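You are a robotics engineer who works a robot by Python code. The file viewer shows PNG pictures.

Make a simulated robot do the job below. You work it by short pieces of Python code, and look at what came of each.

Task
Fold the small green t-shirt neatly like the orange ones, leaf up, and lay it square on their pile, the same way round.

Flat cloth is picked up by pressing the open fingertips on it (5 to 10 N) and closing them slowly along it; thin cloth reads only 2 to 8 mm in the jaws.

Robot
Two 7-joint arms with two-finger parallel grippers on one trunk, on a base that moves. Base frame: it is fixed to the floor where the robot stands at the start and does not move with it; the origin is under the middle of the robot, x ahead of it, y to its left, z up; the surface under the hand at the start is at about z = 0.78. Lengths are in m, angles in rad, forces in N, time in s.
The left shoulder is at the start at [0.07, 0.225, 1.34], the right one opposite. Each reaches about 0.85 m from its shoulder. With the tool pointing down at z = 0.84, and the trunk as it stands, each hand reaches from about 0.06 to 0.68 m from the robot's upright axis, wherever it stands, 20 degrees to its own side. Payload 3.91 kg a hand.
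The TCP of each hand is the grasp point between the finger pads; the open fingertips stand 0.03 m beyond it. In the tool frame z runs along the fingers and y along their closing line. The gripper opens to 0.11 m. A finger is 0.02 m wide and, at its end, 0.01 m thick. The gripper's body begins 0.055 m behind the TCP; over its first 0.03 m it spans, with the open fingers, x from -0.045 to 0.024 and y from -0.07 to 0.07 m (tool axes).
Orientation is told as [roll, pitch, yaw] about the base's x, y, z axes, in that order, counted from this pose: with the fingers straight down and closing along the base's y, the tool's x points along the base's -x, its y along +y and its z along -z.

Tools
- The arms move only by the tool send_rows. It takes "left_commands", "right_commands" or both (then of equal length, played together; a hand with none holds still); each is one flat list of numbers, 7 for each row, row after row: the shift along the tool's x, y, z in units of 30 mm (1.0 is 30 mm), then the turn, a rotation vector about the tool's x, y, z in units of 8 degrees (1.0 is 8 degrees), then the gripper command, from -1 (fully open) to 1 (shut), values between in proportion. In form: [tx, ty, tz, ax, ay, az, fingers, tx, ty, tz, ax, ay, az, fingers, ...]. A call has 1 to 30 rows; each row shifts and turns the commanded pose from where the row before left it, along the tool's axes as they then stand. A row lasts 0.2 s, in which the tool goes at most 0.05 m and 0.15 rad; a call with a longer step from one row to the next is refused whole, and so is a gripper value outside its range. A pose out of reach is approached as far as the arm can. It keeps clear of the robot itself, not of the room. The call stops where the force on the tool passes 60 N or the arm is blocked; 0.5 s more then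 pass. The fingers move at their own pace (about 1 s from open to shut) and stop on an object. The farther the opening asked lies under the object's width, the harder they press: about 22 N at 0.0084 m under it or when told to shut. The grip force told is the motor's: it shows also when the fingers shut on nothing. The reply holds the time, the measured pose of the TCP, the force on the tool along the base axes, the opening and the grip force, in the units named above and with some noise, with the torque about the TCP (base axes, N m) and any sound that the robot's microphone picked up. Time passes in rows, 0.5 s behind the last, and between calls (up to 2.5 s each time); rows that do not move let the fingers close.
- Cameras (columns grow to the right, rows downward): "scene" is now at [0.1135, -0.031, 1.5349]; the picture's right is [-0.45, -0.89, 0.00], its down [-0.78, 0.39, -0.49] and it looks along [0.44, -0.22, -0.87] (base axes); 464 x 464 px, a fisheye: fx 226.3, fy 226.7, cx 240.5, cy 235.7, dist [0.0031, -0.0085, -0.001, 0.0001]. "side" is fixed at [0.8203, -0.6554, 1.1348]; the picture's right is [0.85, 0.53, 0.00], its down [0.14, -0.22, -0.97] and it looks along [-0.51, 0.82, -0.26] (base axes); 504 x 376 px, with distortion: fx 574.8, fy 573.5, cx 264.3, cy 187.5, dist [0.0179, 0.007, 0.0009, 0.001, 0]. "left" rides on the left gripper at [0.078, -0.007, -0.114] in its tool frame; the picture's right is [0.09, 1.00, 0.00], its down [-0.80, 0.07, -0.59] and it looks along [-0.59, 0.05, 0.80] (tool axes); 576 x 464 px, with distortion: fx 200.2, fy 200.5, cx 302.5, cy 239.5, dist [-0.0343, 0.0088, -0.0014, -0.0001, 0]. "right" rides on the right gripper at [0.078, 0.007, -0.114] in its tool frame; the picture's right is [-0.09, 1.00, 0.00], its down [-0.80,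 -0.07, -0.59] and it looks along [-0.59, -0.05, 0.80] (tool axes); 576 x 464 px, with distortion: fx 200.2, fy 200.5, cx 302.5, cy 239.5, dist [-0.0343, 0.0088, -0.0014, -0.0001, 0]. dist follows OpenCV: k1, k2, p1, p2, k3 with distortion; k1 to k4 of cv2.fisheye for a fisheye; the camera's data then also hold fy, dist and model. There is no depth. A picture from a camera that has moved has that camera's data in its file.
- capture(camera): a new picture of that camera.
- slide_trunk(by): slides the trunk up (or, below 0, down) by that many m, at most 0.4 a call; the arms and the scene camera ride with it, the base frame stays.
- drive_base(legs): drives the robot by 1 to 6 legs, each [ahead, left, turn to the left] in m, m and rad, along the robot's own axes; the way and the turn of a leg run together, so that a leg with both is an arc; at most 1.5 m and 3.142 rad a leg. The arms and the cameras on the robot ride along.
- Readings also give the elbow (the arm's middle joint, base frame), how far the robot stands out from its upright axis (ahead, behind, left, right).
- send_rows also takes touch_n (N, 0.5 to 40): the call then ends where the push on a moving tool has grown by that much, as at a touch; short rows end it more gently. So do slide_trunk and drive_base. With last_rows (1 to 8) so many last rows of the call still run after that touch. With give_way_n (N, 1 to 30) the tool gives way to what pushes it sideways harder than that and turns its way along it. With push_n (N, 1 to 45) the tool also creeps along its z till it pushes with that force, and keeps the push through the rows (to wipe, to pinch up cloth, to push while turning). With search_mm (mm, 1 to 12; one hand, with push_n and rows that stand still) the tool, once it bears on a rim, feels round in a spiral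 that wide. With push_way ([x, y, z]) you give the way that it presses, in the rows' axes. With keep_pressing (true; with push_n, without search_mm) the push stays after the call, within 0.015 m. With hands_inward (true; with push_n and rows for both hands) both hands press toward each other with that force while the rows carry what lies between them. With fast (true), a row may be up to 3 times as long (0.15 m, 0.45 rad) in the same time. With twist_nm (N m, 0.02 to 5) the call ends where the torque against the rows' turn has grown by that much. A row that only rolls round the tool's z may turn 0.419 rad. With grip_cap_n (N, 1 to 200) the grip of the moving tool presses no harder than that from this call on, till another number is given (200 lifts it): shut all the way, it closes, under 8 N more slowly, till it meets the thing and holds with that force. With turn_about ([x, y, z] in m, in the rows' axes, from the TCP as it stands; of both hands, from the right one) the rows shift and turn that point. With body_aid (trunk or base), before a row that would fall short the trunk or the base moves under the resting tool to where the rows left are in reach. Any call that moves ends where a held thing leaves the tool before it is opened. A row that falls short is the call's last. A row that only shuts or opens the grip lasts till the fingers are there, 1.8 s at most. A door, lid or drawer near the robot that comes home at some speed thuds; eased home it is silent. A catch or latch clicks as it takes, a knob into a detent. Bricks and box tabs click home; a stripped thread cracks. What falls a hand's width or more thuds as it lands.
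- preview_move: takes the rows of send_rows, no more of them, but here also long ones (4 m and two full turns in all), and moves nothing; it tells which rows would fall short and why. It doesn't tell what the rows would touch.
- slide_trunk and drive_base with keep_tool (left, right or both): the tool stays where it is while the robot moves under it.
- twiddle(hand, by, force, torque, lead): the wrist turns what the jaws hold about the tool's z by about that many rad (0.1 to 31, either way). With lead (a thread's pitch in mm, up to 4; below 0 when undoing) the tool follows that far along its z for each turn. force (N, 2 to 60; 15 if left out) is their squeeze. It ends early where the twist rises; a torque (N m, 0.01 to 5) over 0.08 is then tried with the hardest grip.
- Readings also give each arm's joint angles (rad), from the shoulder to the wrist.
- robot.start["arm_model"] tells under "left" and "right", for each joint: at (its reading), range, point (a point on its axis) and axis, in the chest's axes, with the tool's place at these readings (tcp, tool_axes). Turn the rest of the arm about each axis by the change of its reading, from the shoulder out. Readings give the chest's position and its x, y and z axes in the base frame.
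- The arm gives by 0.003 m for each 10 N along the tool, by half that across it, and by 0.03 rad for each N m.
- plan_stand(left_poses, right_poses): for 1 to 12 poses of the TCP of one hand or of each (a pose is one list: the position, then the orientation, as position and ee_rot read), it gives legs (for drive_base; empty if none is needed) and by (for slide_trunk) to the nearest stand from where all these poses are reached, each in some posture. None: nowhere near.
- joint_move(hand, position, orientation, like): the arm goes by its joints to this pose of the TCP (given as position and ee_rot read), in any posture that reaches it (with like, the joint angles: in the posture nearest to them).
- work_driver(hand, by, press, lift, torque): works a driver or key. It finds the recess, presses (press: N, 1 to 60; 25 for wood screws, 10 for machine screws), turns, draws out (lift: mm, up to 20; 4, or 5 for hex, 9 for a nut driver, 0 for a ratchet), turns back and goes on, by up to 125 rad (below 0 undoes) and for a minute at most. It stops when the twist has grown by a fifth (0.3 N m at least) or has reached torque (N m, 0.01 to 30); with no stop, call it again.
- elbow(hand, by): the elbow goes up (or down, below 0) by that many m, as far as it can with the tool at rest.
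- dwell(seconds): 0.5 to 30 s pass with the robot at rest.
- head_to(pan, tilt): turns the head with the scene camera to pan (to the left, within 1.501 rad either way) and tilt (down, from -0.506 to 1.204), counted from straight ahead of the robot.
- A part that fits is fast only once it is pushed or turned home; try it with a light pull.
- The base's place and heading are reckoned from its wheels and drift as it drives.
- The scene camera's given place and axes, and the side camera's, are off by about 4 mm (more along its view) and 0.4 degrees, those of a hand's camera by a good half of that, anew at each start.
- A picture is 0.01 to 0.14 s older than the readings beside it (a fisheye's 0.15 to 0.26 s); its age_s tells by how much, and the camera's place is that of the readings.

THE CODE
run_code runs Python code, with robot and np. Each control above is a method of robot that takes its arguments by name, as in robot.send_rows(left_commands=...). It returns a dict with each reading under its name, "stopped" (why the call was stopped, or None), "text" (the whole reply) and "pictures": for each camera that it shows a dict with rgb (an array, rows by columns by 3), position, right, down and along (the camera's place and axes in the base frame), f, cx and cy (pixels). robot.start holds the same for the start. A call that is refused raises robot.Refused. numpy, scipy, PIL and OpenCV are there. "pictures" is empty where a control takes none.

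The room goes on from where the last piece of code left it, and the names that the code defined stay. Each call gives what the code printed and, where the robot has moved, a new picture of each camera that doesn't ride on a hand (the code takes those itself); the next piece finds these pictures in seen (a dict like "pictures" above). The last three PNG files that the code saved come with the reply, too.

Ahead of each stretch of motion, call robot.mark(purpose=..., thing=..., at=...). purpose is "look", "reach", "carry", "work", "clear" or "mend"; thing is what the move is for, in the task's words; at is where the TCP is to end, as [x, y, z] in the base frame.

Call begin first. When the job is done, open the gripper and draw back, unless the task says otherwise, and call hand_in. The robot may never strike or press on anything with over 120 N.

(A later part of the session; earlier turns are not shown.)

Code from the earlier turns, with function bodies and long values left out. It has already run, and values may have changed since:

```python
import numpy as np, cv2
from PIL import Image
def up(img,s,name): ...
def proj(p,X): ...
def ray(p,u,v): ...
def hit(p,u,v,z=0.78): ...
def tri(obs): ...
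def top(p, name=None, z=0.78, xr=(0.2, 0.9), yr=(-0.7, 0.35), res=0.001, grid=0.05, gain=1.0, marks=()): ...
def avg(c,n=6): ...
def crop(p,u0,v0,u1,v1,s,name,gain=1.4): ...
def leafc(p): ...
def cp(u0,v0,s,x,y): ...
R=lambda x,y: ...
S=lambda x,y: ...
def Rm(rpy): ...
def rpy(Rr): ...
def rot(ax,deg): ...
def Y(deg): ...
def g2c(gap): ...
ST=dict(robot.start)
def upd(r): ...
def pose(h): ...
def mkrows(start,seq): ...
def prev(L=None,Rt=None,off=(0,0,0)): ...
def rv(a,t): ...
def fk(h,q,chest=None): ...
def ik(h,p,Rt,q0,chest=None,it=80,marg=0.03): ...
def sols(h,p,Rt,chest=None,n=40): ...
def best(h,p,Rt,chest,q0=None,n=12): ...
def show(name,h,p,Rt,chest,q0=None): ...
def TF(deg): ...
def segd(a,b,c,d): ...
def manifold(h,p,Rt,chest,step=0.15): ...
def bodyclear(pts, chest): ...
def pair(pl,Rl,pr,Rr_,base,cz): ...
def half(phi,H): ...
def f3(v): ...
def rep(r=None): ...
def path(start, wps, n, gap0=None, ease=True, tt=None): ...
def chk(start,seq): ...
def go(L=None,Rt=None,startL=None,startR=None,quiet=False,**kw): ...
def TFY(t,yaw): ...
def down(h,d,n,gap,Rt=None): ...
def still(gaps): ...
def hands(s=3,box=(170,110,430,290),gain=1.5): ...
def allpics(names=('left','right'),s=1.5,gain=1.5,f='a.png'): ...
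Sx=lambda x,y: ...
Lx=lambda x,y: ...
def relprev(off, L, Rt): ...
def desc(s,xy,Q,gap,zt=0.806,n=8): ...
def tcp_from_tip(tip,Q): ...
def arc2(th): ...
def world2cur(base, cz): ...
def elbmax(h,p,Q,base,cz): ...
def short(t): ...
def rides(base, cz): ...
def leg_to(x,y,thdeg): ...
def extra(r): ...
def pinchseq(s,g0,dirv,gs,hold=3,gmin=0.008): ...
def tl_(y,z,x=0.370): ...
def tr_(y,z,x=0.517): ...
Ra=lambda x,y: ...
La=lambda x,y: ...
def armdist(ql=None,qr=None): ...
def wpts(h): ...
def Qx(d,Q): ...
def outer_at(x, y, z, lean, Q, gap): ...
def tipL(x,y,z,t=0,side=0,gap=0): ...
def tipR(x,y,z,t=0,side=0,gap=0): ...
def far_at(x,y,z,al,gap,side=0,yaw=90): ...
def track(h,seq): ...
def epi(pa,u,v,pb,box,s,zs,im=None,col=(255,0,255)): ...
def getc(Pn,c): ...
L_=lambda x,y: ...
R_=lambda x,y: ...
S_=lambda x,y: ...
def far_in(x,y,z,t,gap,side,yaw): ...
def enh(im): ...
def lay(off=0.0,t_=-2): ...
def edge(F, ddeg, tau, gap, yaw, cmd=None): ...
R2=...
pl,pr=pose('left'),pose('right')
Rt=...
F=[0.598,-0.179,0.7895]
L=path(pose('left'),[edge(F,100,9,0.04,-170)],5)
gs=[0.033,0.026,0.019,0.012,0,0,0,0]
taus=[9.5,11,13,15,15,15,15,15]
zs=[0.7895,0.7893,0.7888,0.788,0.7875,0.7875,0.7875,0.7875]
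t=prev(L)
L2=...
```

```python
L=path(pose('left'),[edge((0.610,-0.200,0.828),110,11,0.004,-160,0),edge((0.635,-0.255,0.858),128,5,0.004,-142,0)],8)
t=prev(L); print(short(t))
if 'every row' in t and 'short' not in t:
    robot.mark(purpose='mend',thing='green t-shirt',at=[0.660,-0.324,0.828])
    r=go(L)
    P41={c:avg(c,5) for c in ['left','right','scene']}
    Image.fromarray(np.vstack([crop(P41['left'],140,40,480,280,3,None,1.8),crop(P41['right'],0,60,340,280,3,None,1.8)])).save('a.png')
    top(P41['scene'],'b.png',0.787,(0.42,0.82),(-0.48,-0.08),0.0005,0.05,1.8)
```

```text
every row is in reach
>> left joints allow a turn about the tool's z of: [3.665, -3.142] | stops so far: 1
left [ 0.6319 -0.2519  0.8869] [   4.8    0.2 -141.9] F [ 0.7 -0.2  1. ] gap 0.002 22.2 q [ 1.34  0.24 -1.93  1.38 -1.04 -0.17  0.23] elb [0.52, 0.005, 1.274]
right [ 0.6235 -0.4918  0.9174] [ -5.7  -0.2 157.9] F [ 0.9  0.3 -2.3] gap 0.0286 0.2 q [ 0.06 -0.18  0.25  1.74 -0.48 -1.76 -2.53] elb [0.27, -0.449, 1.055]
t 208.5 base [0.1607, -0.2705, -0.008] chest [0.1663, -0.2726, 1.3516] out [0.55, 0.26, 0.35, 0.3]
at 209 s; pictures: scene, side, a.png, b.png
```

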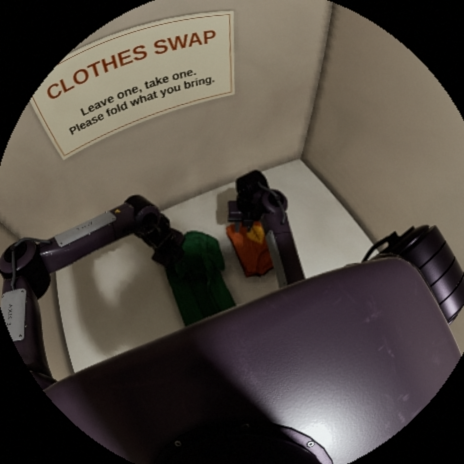

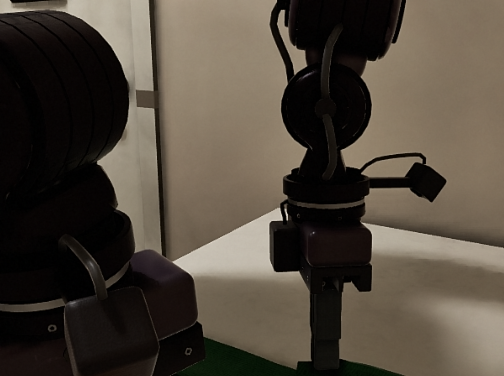

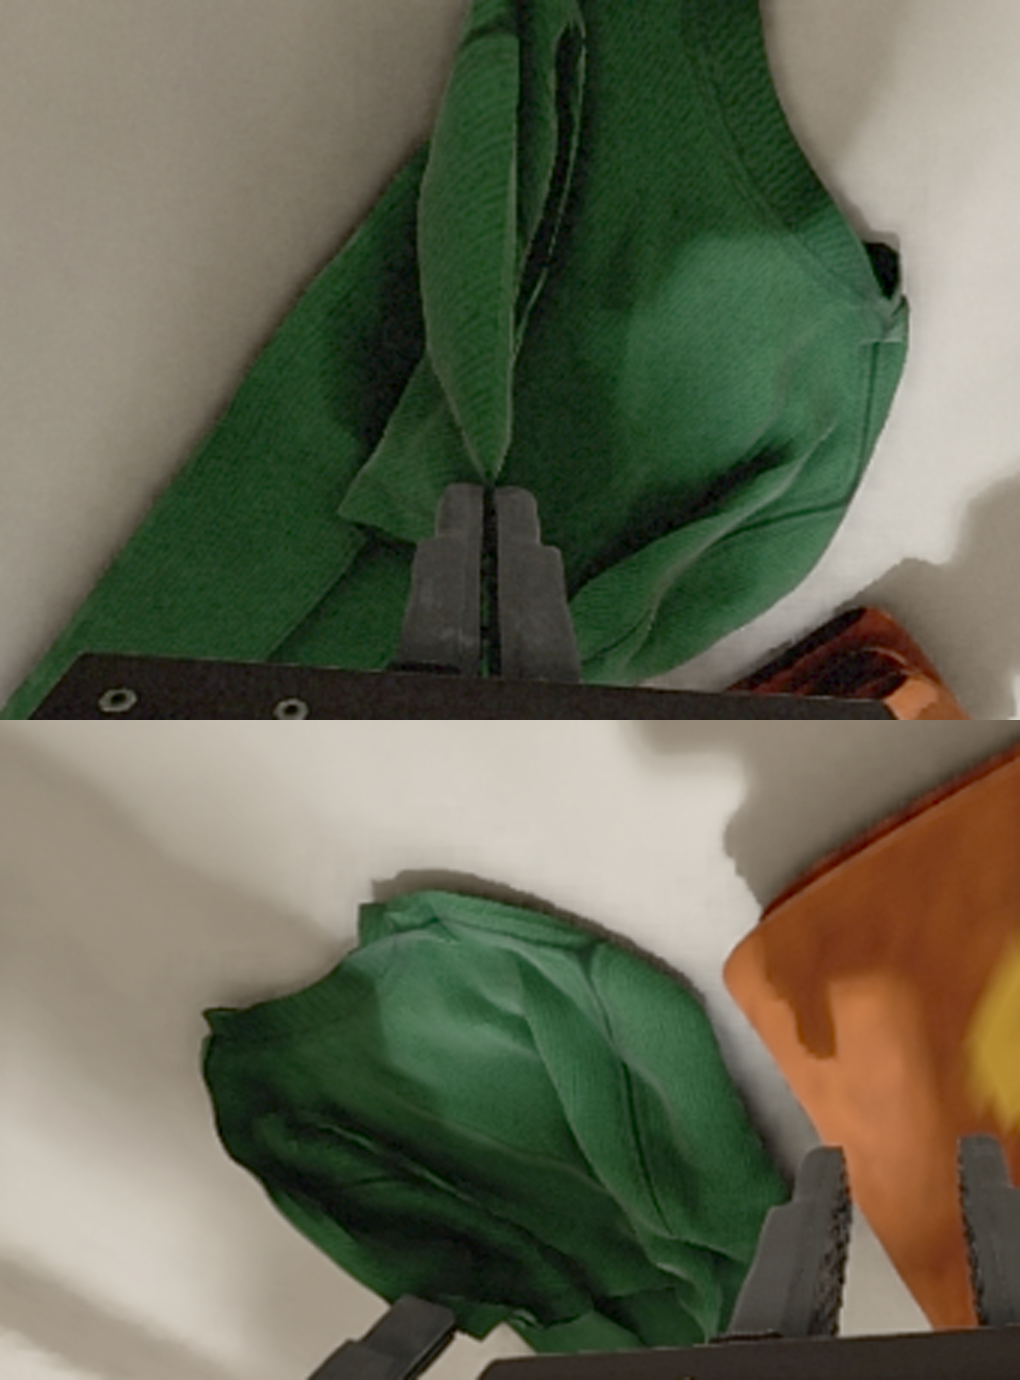

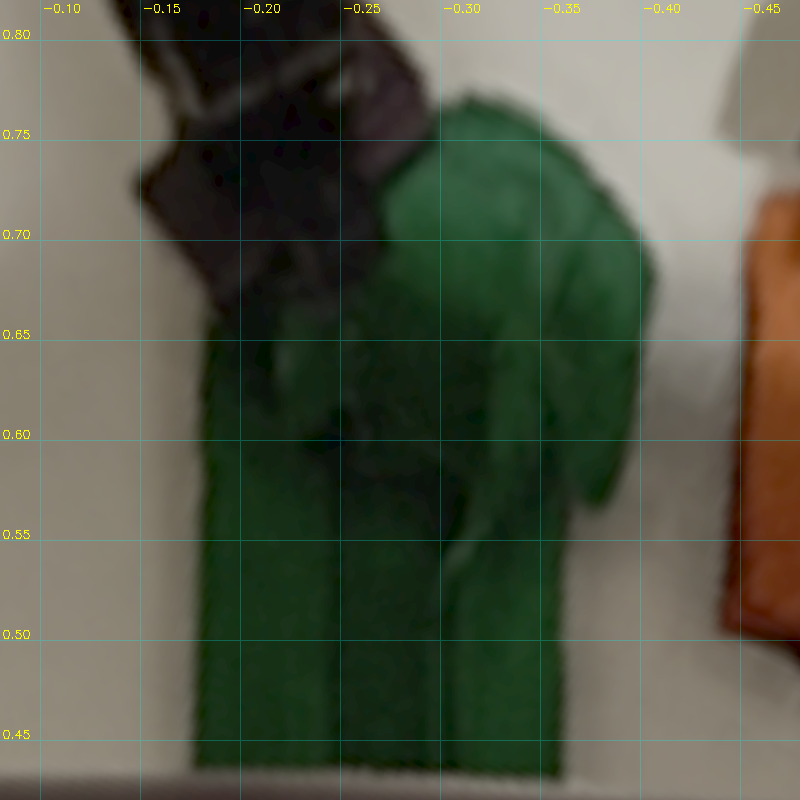

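```python
L=path(pose('left'),[edge((0.654,-0.300,0.835),140,3,0.004,-130,0),edge((0.666,-0.327,0.801),148,2,0.004,-122,0)],8)
t=prev(L); print(short(t))
if 'every row' in t and 'short' not in t:
    r=go(L)
    P42={c:avg(c,5) for c in ['left','right','scene']}
    Image.fromarray(np.vstack([crop(P42['left'],100,0,480,280,3,None,1.8),crop(P42['right'],0,60,380,280,3,None,1.8)])).save('a.png')
    a=top(P42['left'],None,0.789,(0.52,0.80),(-0.40,-0.12),0.0004,0.02,1.9)
    b=top(P42['right'],None,0.789,(0.52,0.80),(-0.44,-0.14),0.0004,0.02,1.9)
    Image.fromarray(np.hstack([a,b])).save('b.png')
```

```text
every row is in reach
>> left joints allow a turn about the tool's z of: [3.84, -3.84] | stops so far: 1
left [ 0.6639 -0.3256  0.8313] [   2.1    0.  -122.1] F [ 1.2 -0.5  1.2] gap 0.002 22.2 q [ 1.16 -0.17 -1.91  0.7  -1.06 -0.09  0.37] elb [0.499, -0.119, 1.226]
right [ 0.6234 -0.4921  0.9173] [ -5.7  -0.2 157.9] F [ 0.7  0.3 -2.1] gap 0.0286 0.1 q [ 0.06 -0.18  0.25  1.74 -0.48 -1.76 -2.53] elb [0.269, -0.449, 1.055]
t 210.6 base [0.1607, -0.2705, -0.008] chest [0.1663, -0.273, 1.3516] out [0.56, 0.26, 0.29, 0.3]
at 211 s; pictures: scene, side, a.png, b.png
```

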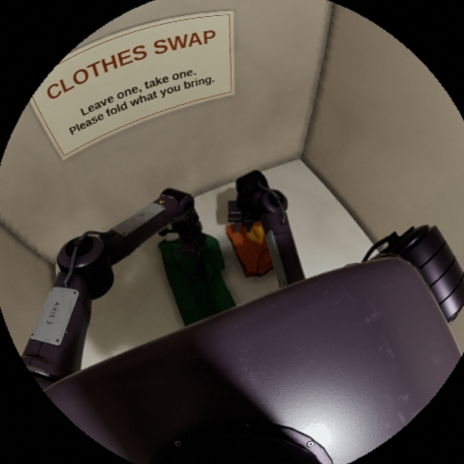

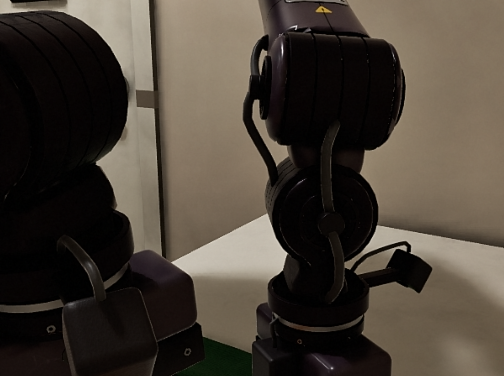

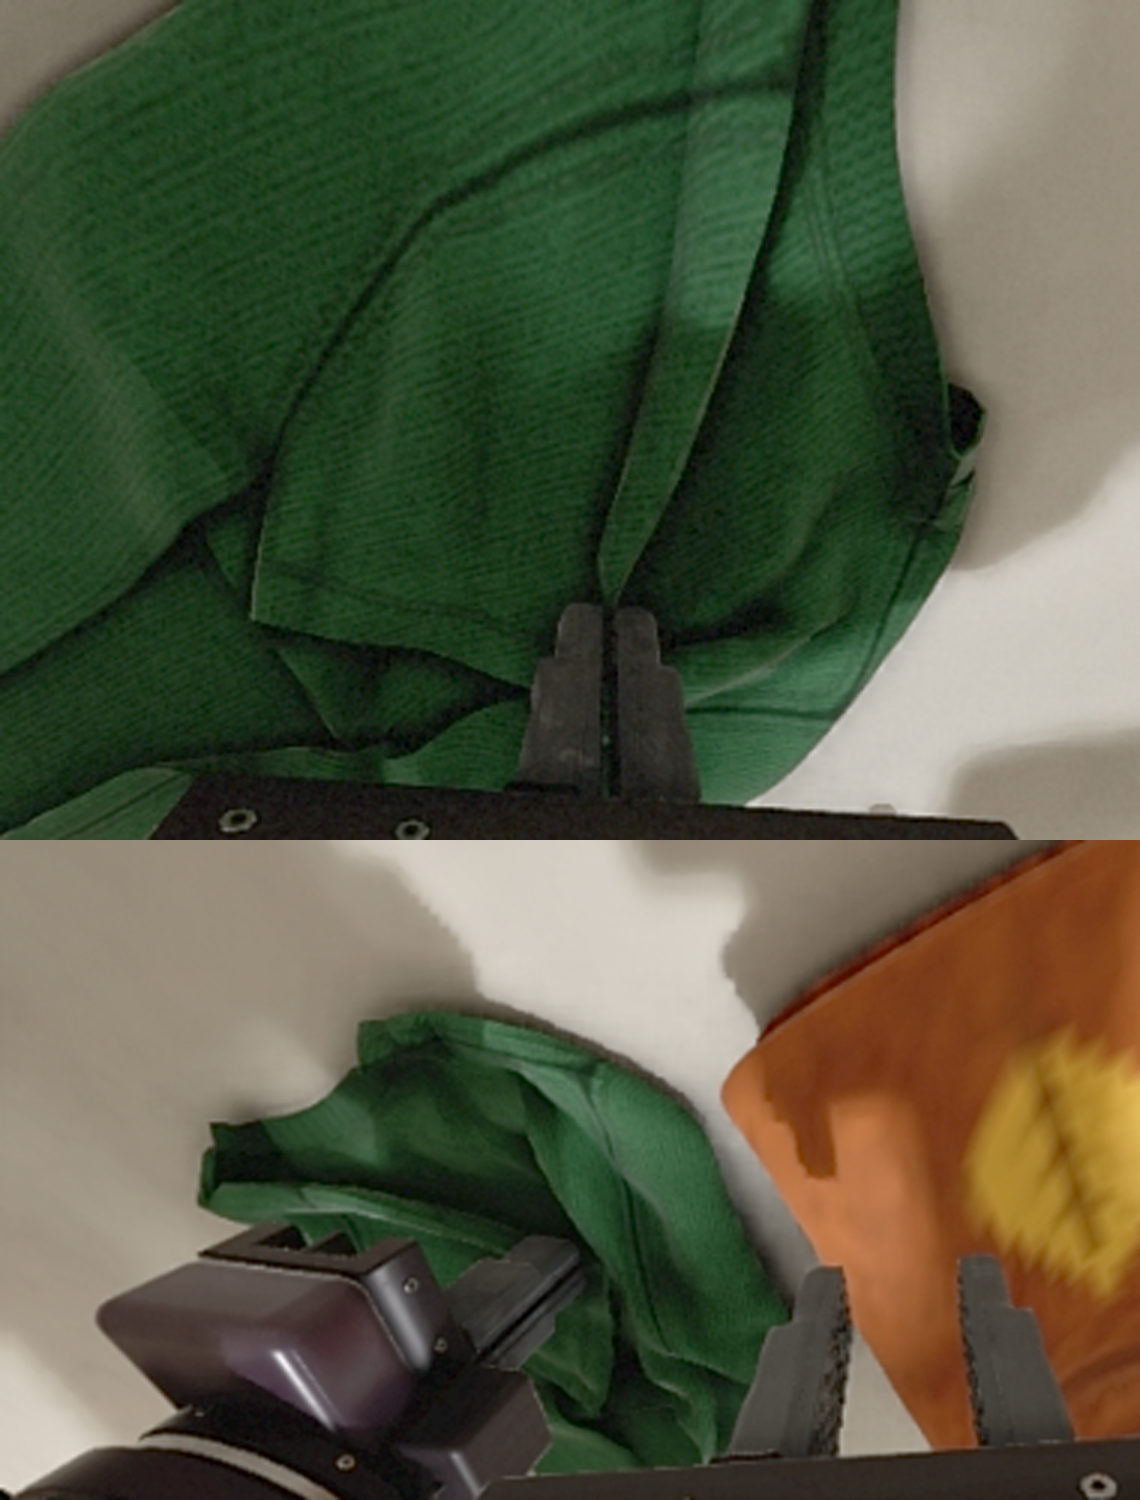

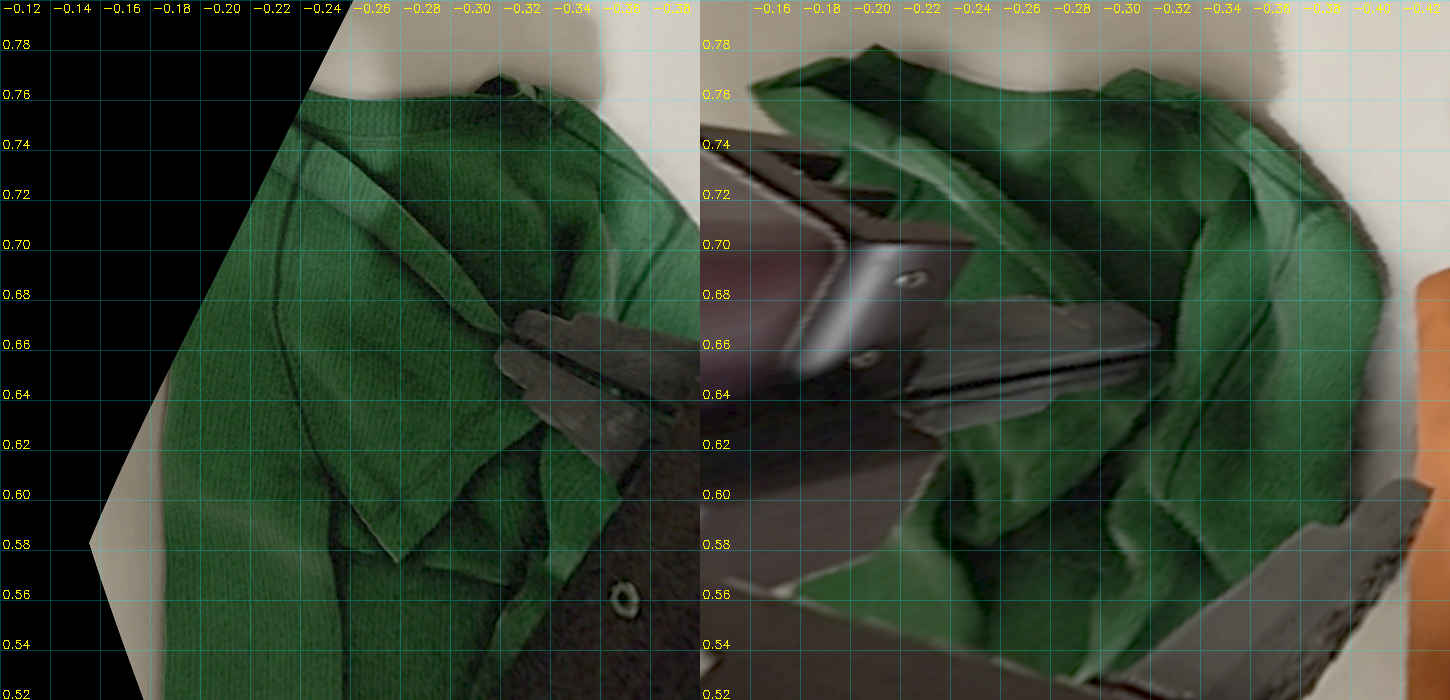

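```python
p=P42['right']
for (x,y) in ((722,1095),(780,1200),(930,1440)):
    print('pile edge',hit(p,*cp(0,60,3,x,y-840),0.832).round(3))
pl,pr=pose('left'),pose('right')
d=np.array([np.cos(np.radians(148)),np.sin(np.radians(148)),0])
L=[(pl[0]-d*0.003,pl[1],0.014),(pl[0]-d*0.008,pl[1],0.024),(pl[0]-d*0.010+[0,0,0.004],pl[1],0.026)]
L+=path(L[-1][:2],[edge((0.676,-0.325,0.835),148,3,0.028,-122),edge((0.61,-0.22,0.875),165,4,0.035,-105),tipL(0.53,-0.125,0.87,5,-2,0.045)],17,gap0=0.026)
Rt=[(pr[0],pr[1],0.028)]*8
Rt+=path(pr,[edge((0.618,-0.415,0.878),-106,3,0.028,164),edge((0.612,-0.381,0.835),-102,2,0.028,168)],12)
t=prev(L,Rt); print(short(t))
tl,tr=track('left',L),track('right',Rt); print([armdist(a[0],b[0]) for a,b in zip(tl,tr)])
if 'every row' in t and 'short' not in t:
    robot.mark(purpose='mend',thing='green t-shirt',at=[float(v) for v in Rt[-1][0]])
    r=go(L,Rt)
    P43={c:avg(c,5) for c in ['left','right','scene']}
    crop(P43['right'],60,0,460,280,3,'a.png',1.8)
    a=top(P43['scene'],None,0.789,(0.50,0.80),(-0.44,-0.14),0.0004,0.02,1.9)
    b=top(P43['right'],None,0.790,(0.50,0.80),(-0.47,-0.17),0.0004,0.02,1.9)
    Image.fromarray(np.hstack([a,b])).save('b.png')
```

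```text
pile edge [ 0.687 -0.448  0.832]
pile edge [ 0.65  -0.445  0.832]
pile edge [ 0.529 -0.445  0.832]
every row is in reach
[np.float64(0.171), np.float64(0.17), np.float64(0.169), np.float64(0.172), np.float64(0.176), np.float64(0.185), np.float64(0.196), np.float64(0.208), np.float64(0.218), np.float64(0.224), np.float64(0.227), np.float64(0.231), np.float64(0.235), np.float64(0.241), np.float64(0.247), np.float64(0.255), np.float64(0.264), np.float64(0.274), np.float64(0.281), np.float64(0.285)]
>> left joints allow a turn about the tool's z of: [4.363, -2.094] | right joints allow a turn about the tool's z of: [6.283, -1.396] | stops so far: 1
left [ 0.5264 -0.124   0.8991] [  4.8  -2.2 -89.8] F [ 1.9 -0.7  0.5] gap 0.0445 0.1 q [ 1.19  0.79 -1.81  1.95 -1.1  -0.49  1.08] elb [0.442, 0.151, 1.261]
right [ 0.6093 -0.3943  0.8648] [-1.900e+00 -1.000e-01  1.679e+02] F [ 0.7 -1.  -1.4] gap 0.0286 0.0 q [ 0.03 -0.06 -0.12  1.59 -0.5  -1.62 -2.32] elb [0.261, -0.477, 1.051]
t 215.1 base [0.1607, -0.2705, -0.008] chest [0.1658, -0.2717, 1.3514] out [0.55, 0.26, 0.49, 0.28]
at 215 s; pictures: scene, side, a.png, b.png
```

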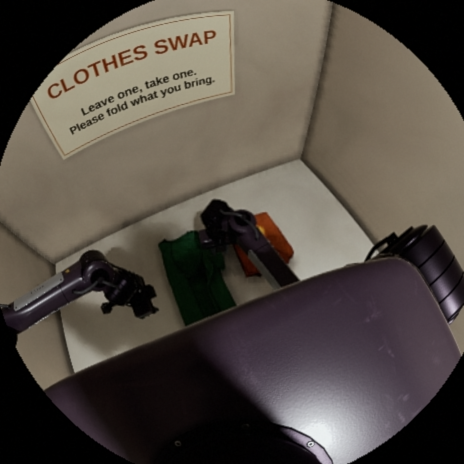

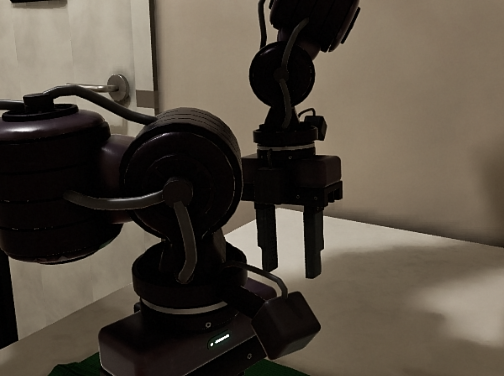

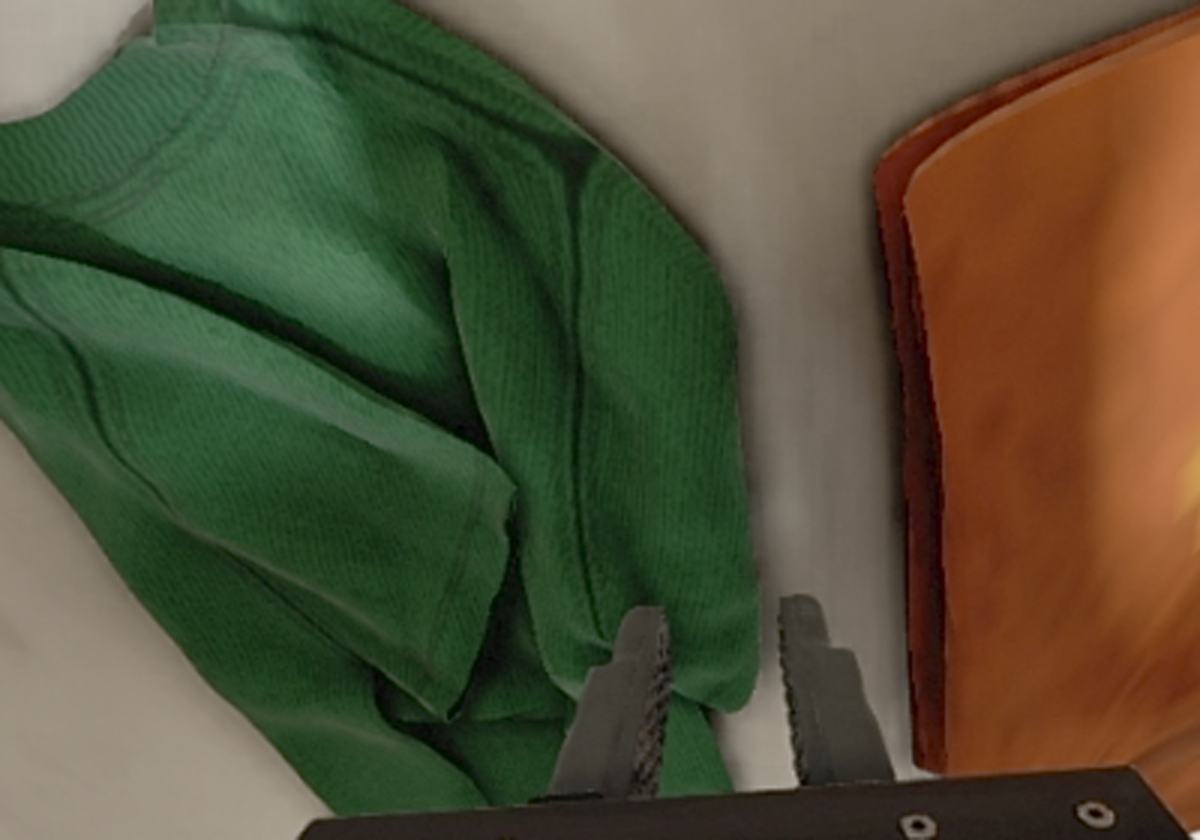

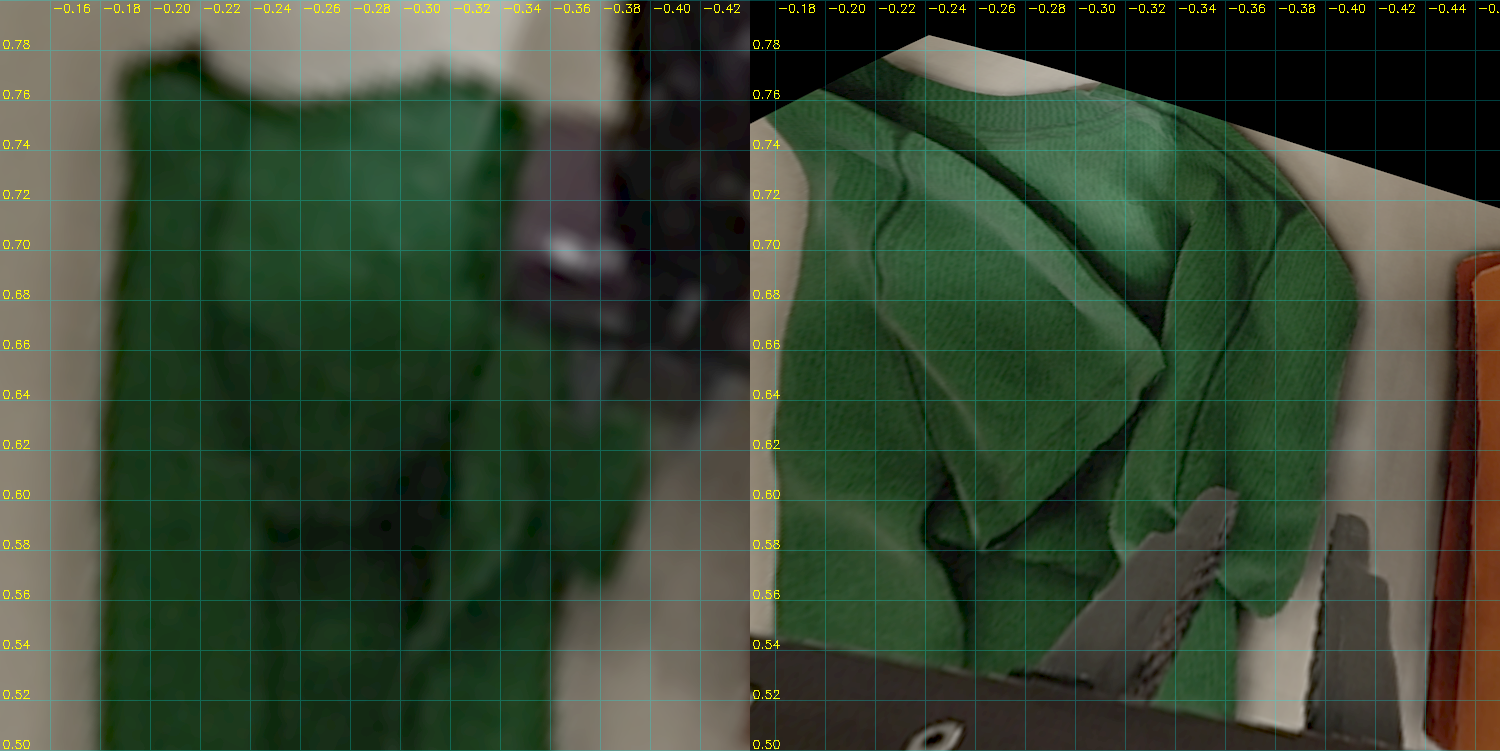

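```python
F=[0.614,-0.379,0.7872]
Rt=path(pose('right'),[edge(F,-102,5,0.029,168)],6)
gs=[0.022,0.015,0,0,0,0]; taus=[6,7,8,8,8,8]
for i,(g,ta) in enumerate(zip(gs,taus)):
    gl=max(0.005,([0.029]+gs)[i]*0.5+g*0.5); Rt.append(edge([F[0],F[1],0.7865],-102,ta,gl,168,cmd=g))
t=prev(None,Rt); print(short(t))
if 'every row' in t and 'short' not in t:
    robot.mark(purpose='mend',thing='green t-shirt',at=[float(v) for v in Rt[-1][0]])
    r=go(None,Rt)
    if ST['right_finger_gap']>0.0012 and not r['stopped']:
        Rt=path(pose('right'),[edge((0.618,-0.372,0.825),-104,6,0.005,166,0),edge((0.628,-0.340,0.865),-107,3,0.005,163,0)],8)
        t=prev(None,Rt); print(short(t))
        if 'every row' in t and 'short' not in t: r=go(None,Rt)
    P44={c:avg(c,5) for c in ['left','right','scene','side']}
    crop(P44['right'],100,0,460,280,3,'a.png',1.8)
    crop(P44['left'],260,180,576,340,4,'b.png',1.8)
    top(P44['scene'],'c.png',0.789,(0.48,0.82),(-0.47,-0.14),0.0004,0.02,1.9)
```

```text
every row is in reach
>> right joints allow a turn about the tool's z of: [1.396, -2.793] | stops so far: 1
left [ 0.5265 -0.1236  0.8993] [  4.8  -2.2 -89.8] F [ 1.8 -0.2  0.4] gap 0.0445 0.0 q [ 1.19  0.79 -1.81  1.95 -1.1  -0.49  1.08] elb [0.442, 0.151, 1.261]
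right [ 0.6127 -0.3859  0.8159] [ -8.   0. 168.] F [-0.4 -1.8 -1.4] gap 0.0036 21.8 q [ 0.03 -0.06 -0.07  1.44 -0.52 -1.42 -2.34] elb [0.263, -0.477, 1.051]
t 217.6 base [0.1607, -0.2705, -0.008] chest [0.1656, -0.2717, 1.3514] out [0.55, 0.26, 0.5, 0.28]
every row is in reach
>> right joints allow a turn about the tool's z of: [2.443, -0.873] | stops so far: 1
left [ 0.5266 -0.1235  0.8993] [  4.8  -2.2 -89.8] F [1.9 0.  0.4] gap 0.0445 0.0 q [ 1.19  0.79 -1.81  1.95 -1.1  -0.49  1.08] elb [0.442, 0.151, 1.261]
right [ 0.6266 -0.3434  0.895 ] [ -3.1   0.3 163.1] F [ 1.2  0.1 -4.1] gap 0.0034 22.3 q [ 0.1  -0.12 -0.2   1.57 -0.47 -1.68 -2.17] elb [0.284, -0.459, 1.056]
t 219.6 base [0.1607, -0.2705, -0.008] chest [0.1659, -0.2715, 1.3514] out [0.56, 0.26, 0.5, 0.28]
at 220 s; pictures: scene, side, a.png, b.png, c.png
```

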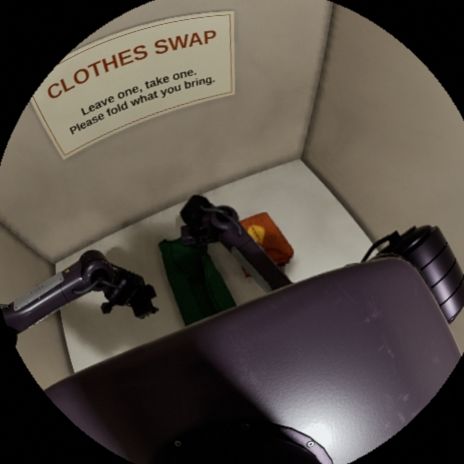

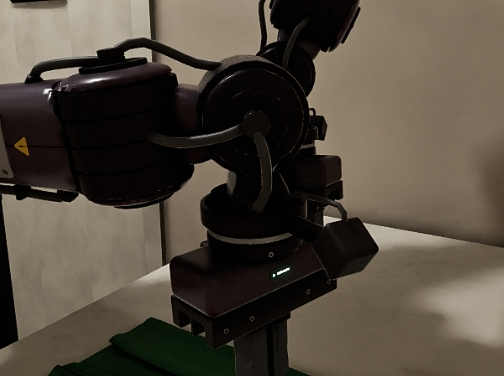

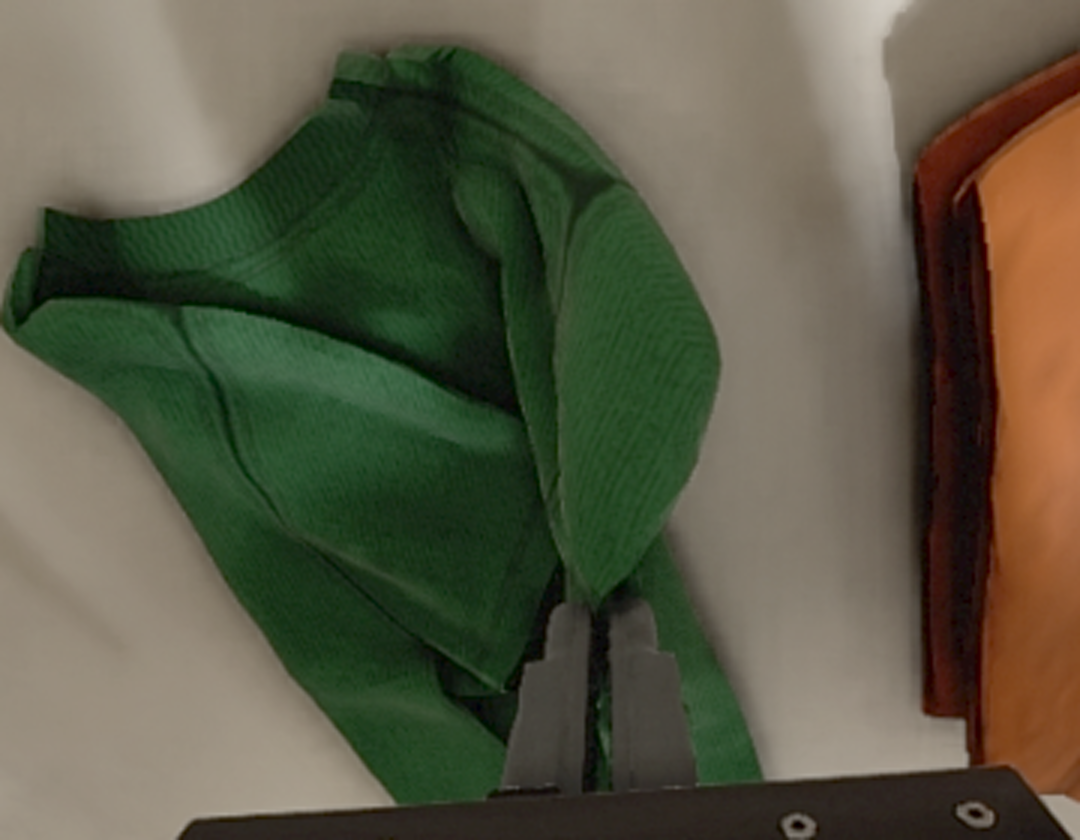

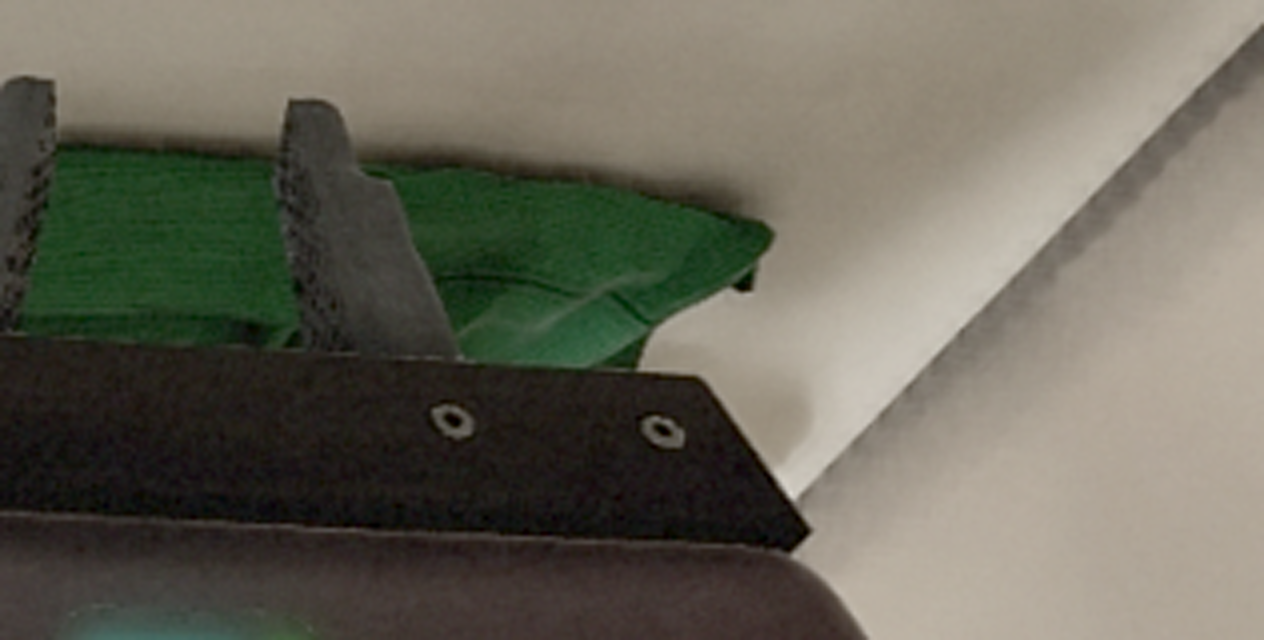

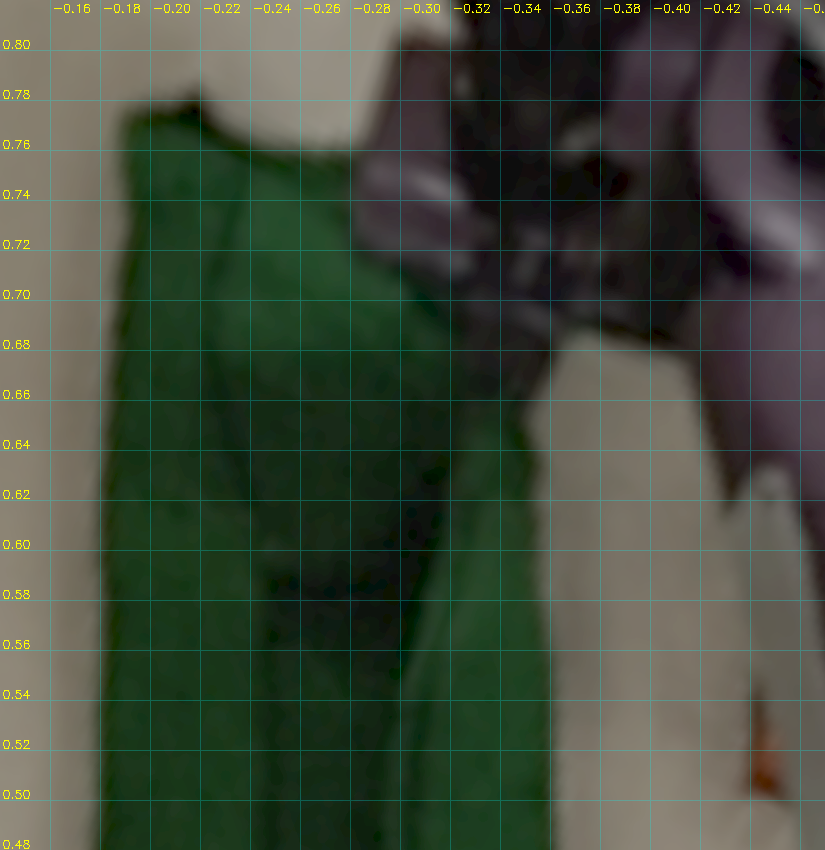

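```python
Rt=path(pose('right'),[edge((0.634,-0.300,0.845),-109,0,0.005,161,0),edge((0.640,-0.272,0.806),-112,-4,0.005,158,0)],8)
t=prev(None,Rt); print(short(t))
if 'every row' in t and 'short' not in t: r=go(None,Rt)
P45={c:avg(c,5) for c in ['left','right','scene','side']}
crop(P45['right'],100,0,500,280,3,'a.png',1.9)
crop(P45['left'],260,180,576,340,4,'b.png',1.8)
top(P45['right'],'c.png',0.792,(0.50,0.80),(-0.42,-0.14),0.0003,0.02,1.9)
```

```text
every row is in reach
>> right joints allow a turn about the tool's z of: [0.175, -3.316] | stops so far: 1
left [ 0.5266 -0.1234  0.8993] [  4.8  -2.2 -89.8] F [1.8 0.2 0.4] gap 0.0445 0.1 q [ 1.19  0.79 -1.81  1.95 -1.1  -0.49  1.08] elb [0.442, 0.151, 1.261]
right [ 0.6395 -0.2727  0.8356] [3.800e+00 1.000e-01 1.581e+02] F [ 1.6  0.6 -1.6] gap 0.0034 22.2 q [ 0.32 -0.12 -0.5   1.15 -0.32 -1.54 -1.94] elb [0.344, -0.4519, 1.074]
t 221.6 base [0.1607, -0.2705, -0.008] chest [0.1661, -0.2714, 1.3514] out [0.58, 0.26, 0.5, 0.28]
at 222 s; pictures: scene, side, a.png, b.png, c.png
```

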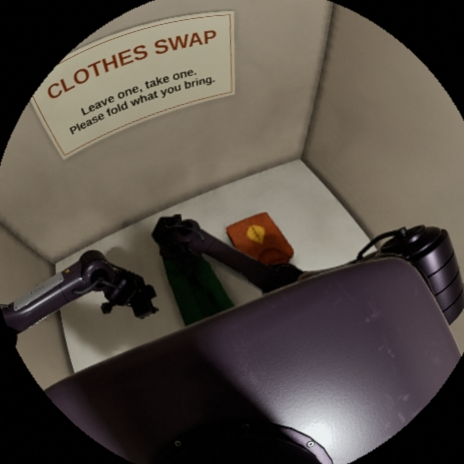

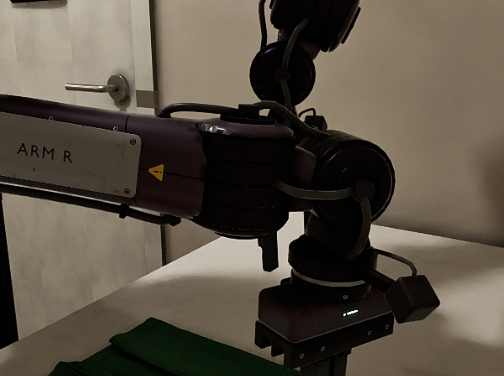

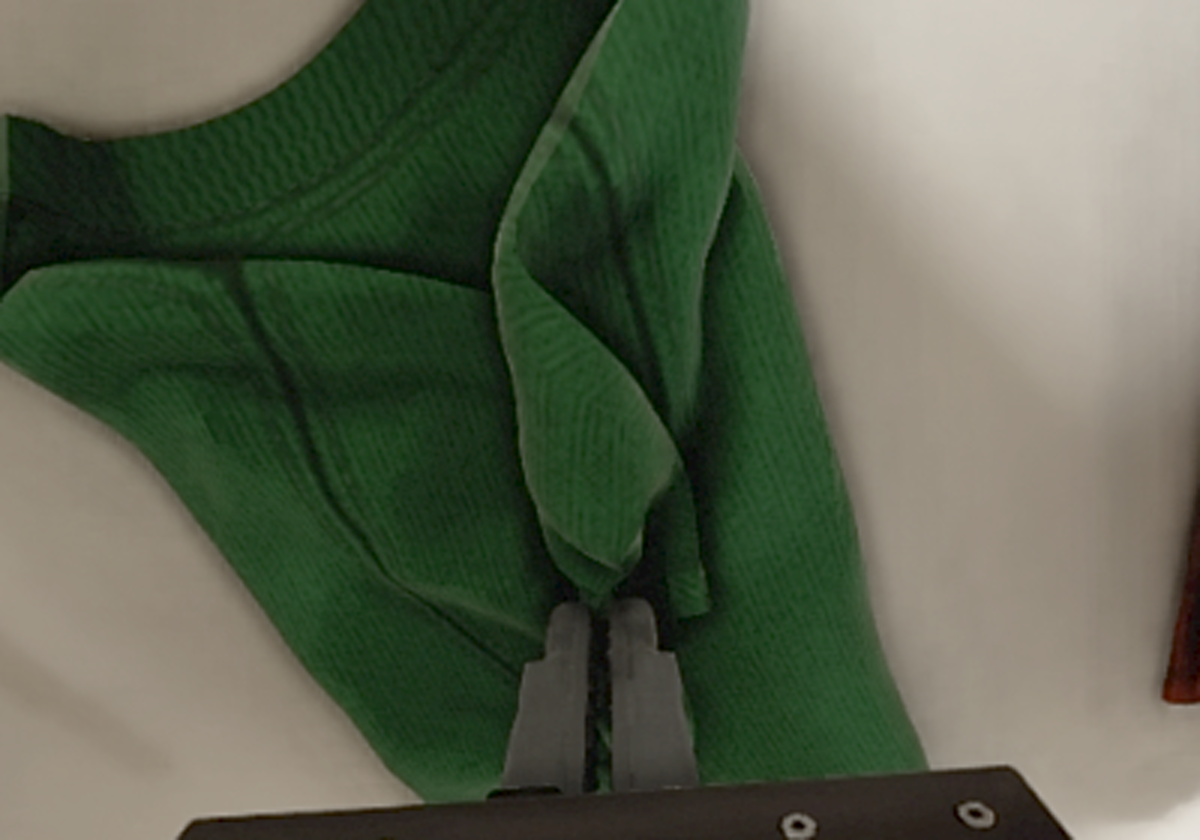

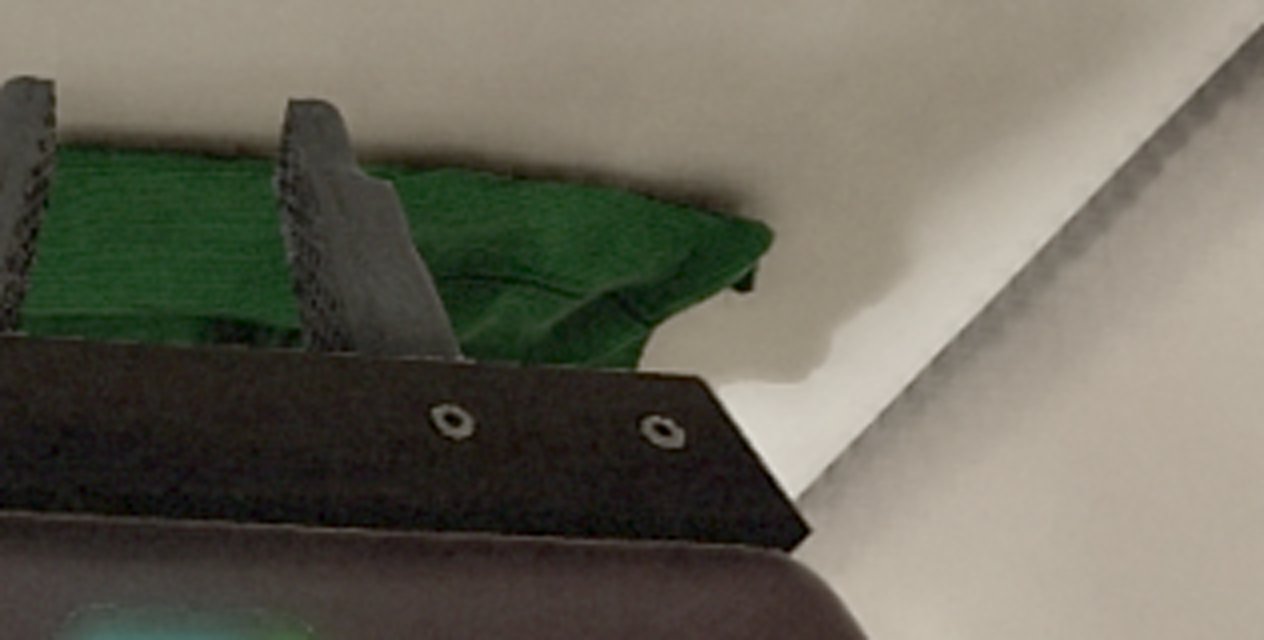

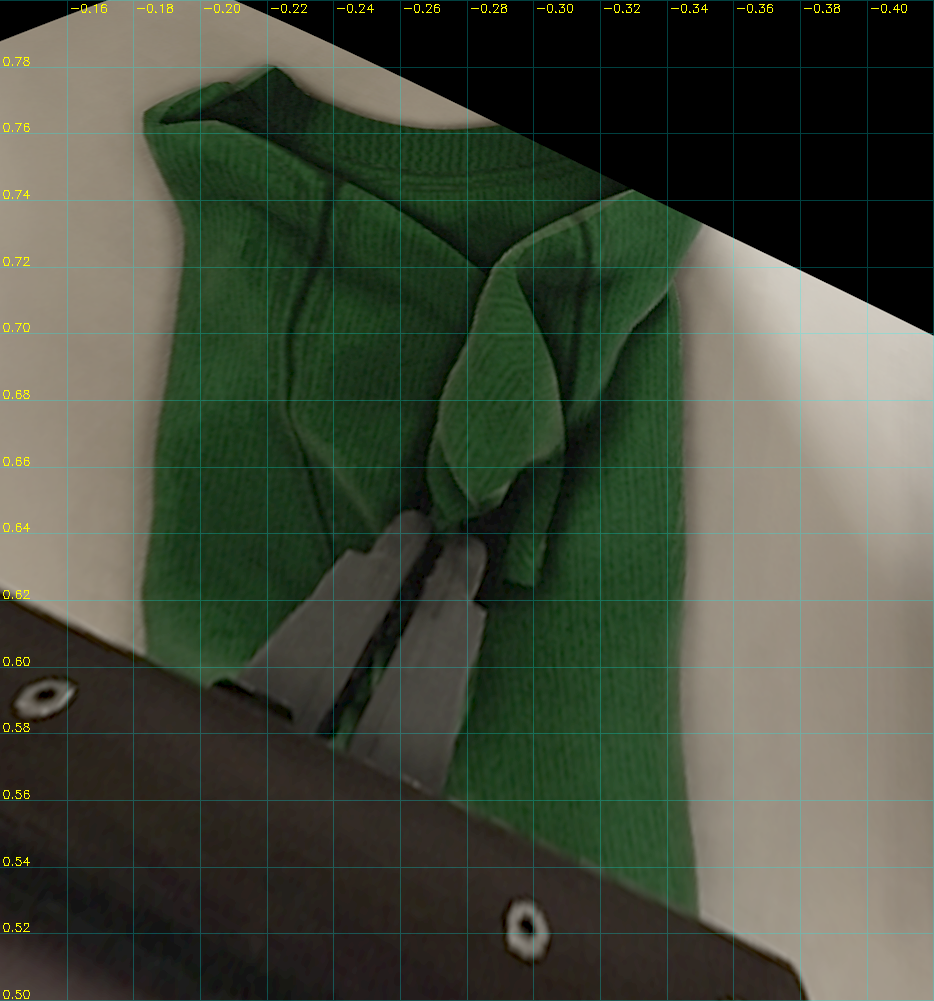

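```python
Rt=path(pose('right'),[edge((0.638,-0.298,0.834),-110,-2,0.005,160,0),edge((0.637,-0.333,0.847),-108,0,0.005,162,0)],6)
Rt+=path(Rt[-1][:2],[edge((0.640,-0.317,0.830),-108,-2,0.005,162,0),edge((0.643,-0.303,0.809),-108,-4,0.005,162,0)],6)
t=prev(None,Rt); print(short(t))
if 'every row' in t and 'short' not in t:
    robot.mark(purpose='mend',thing='green t-shirt',at=[float(v) for v in Rt[-1][0]]); r=go(None,Rt)
P46={c:avg(c,5) for c in ['right','scene']}
crop(P46['right'],100,0,500,280,3,'a.png',1.9)
top(P46['right'],'c.png',0.790,(0.50,0.80),(-0.42,-0.14),0.0003,0.02,1.9)
```

```text
every row is in reach
>> right joints allow a turn about the tool's z of: [1.571, -3.142] | stops so far: 1
left [ 0.5266 -0.1234  0.8993] [  4.8  -2.2 -89.8] F [ 1.5 -0.1  0.3] gap 0.0445 0.1 q [ 1.19  0.79 -1.81  1.95 -1.1  -0.49  1.08] elb [0.442, 0.151, 1.261]
right [ 0.6432 -0.3029  0.839 ] [  4.1  -0.4 161.7] F [-0.2  0.4 -1.8] gap 0.0034 21.7 q [ 0.3  -0.08 -0.43  1.2  -0.4  -1.56 -1.99] elb [0.338, -0.464, 1.07]
t 224.7 base [0.1607, -0.2705, -0.008] chest [0.1661, -0.2714, 1.3514] out [0.58, 0.26, 0.5, 0.28]
at 225 s; pictures: scene, side, a.png, c.png
```

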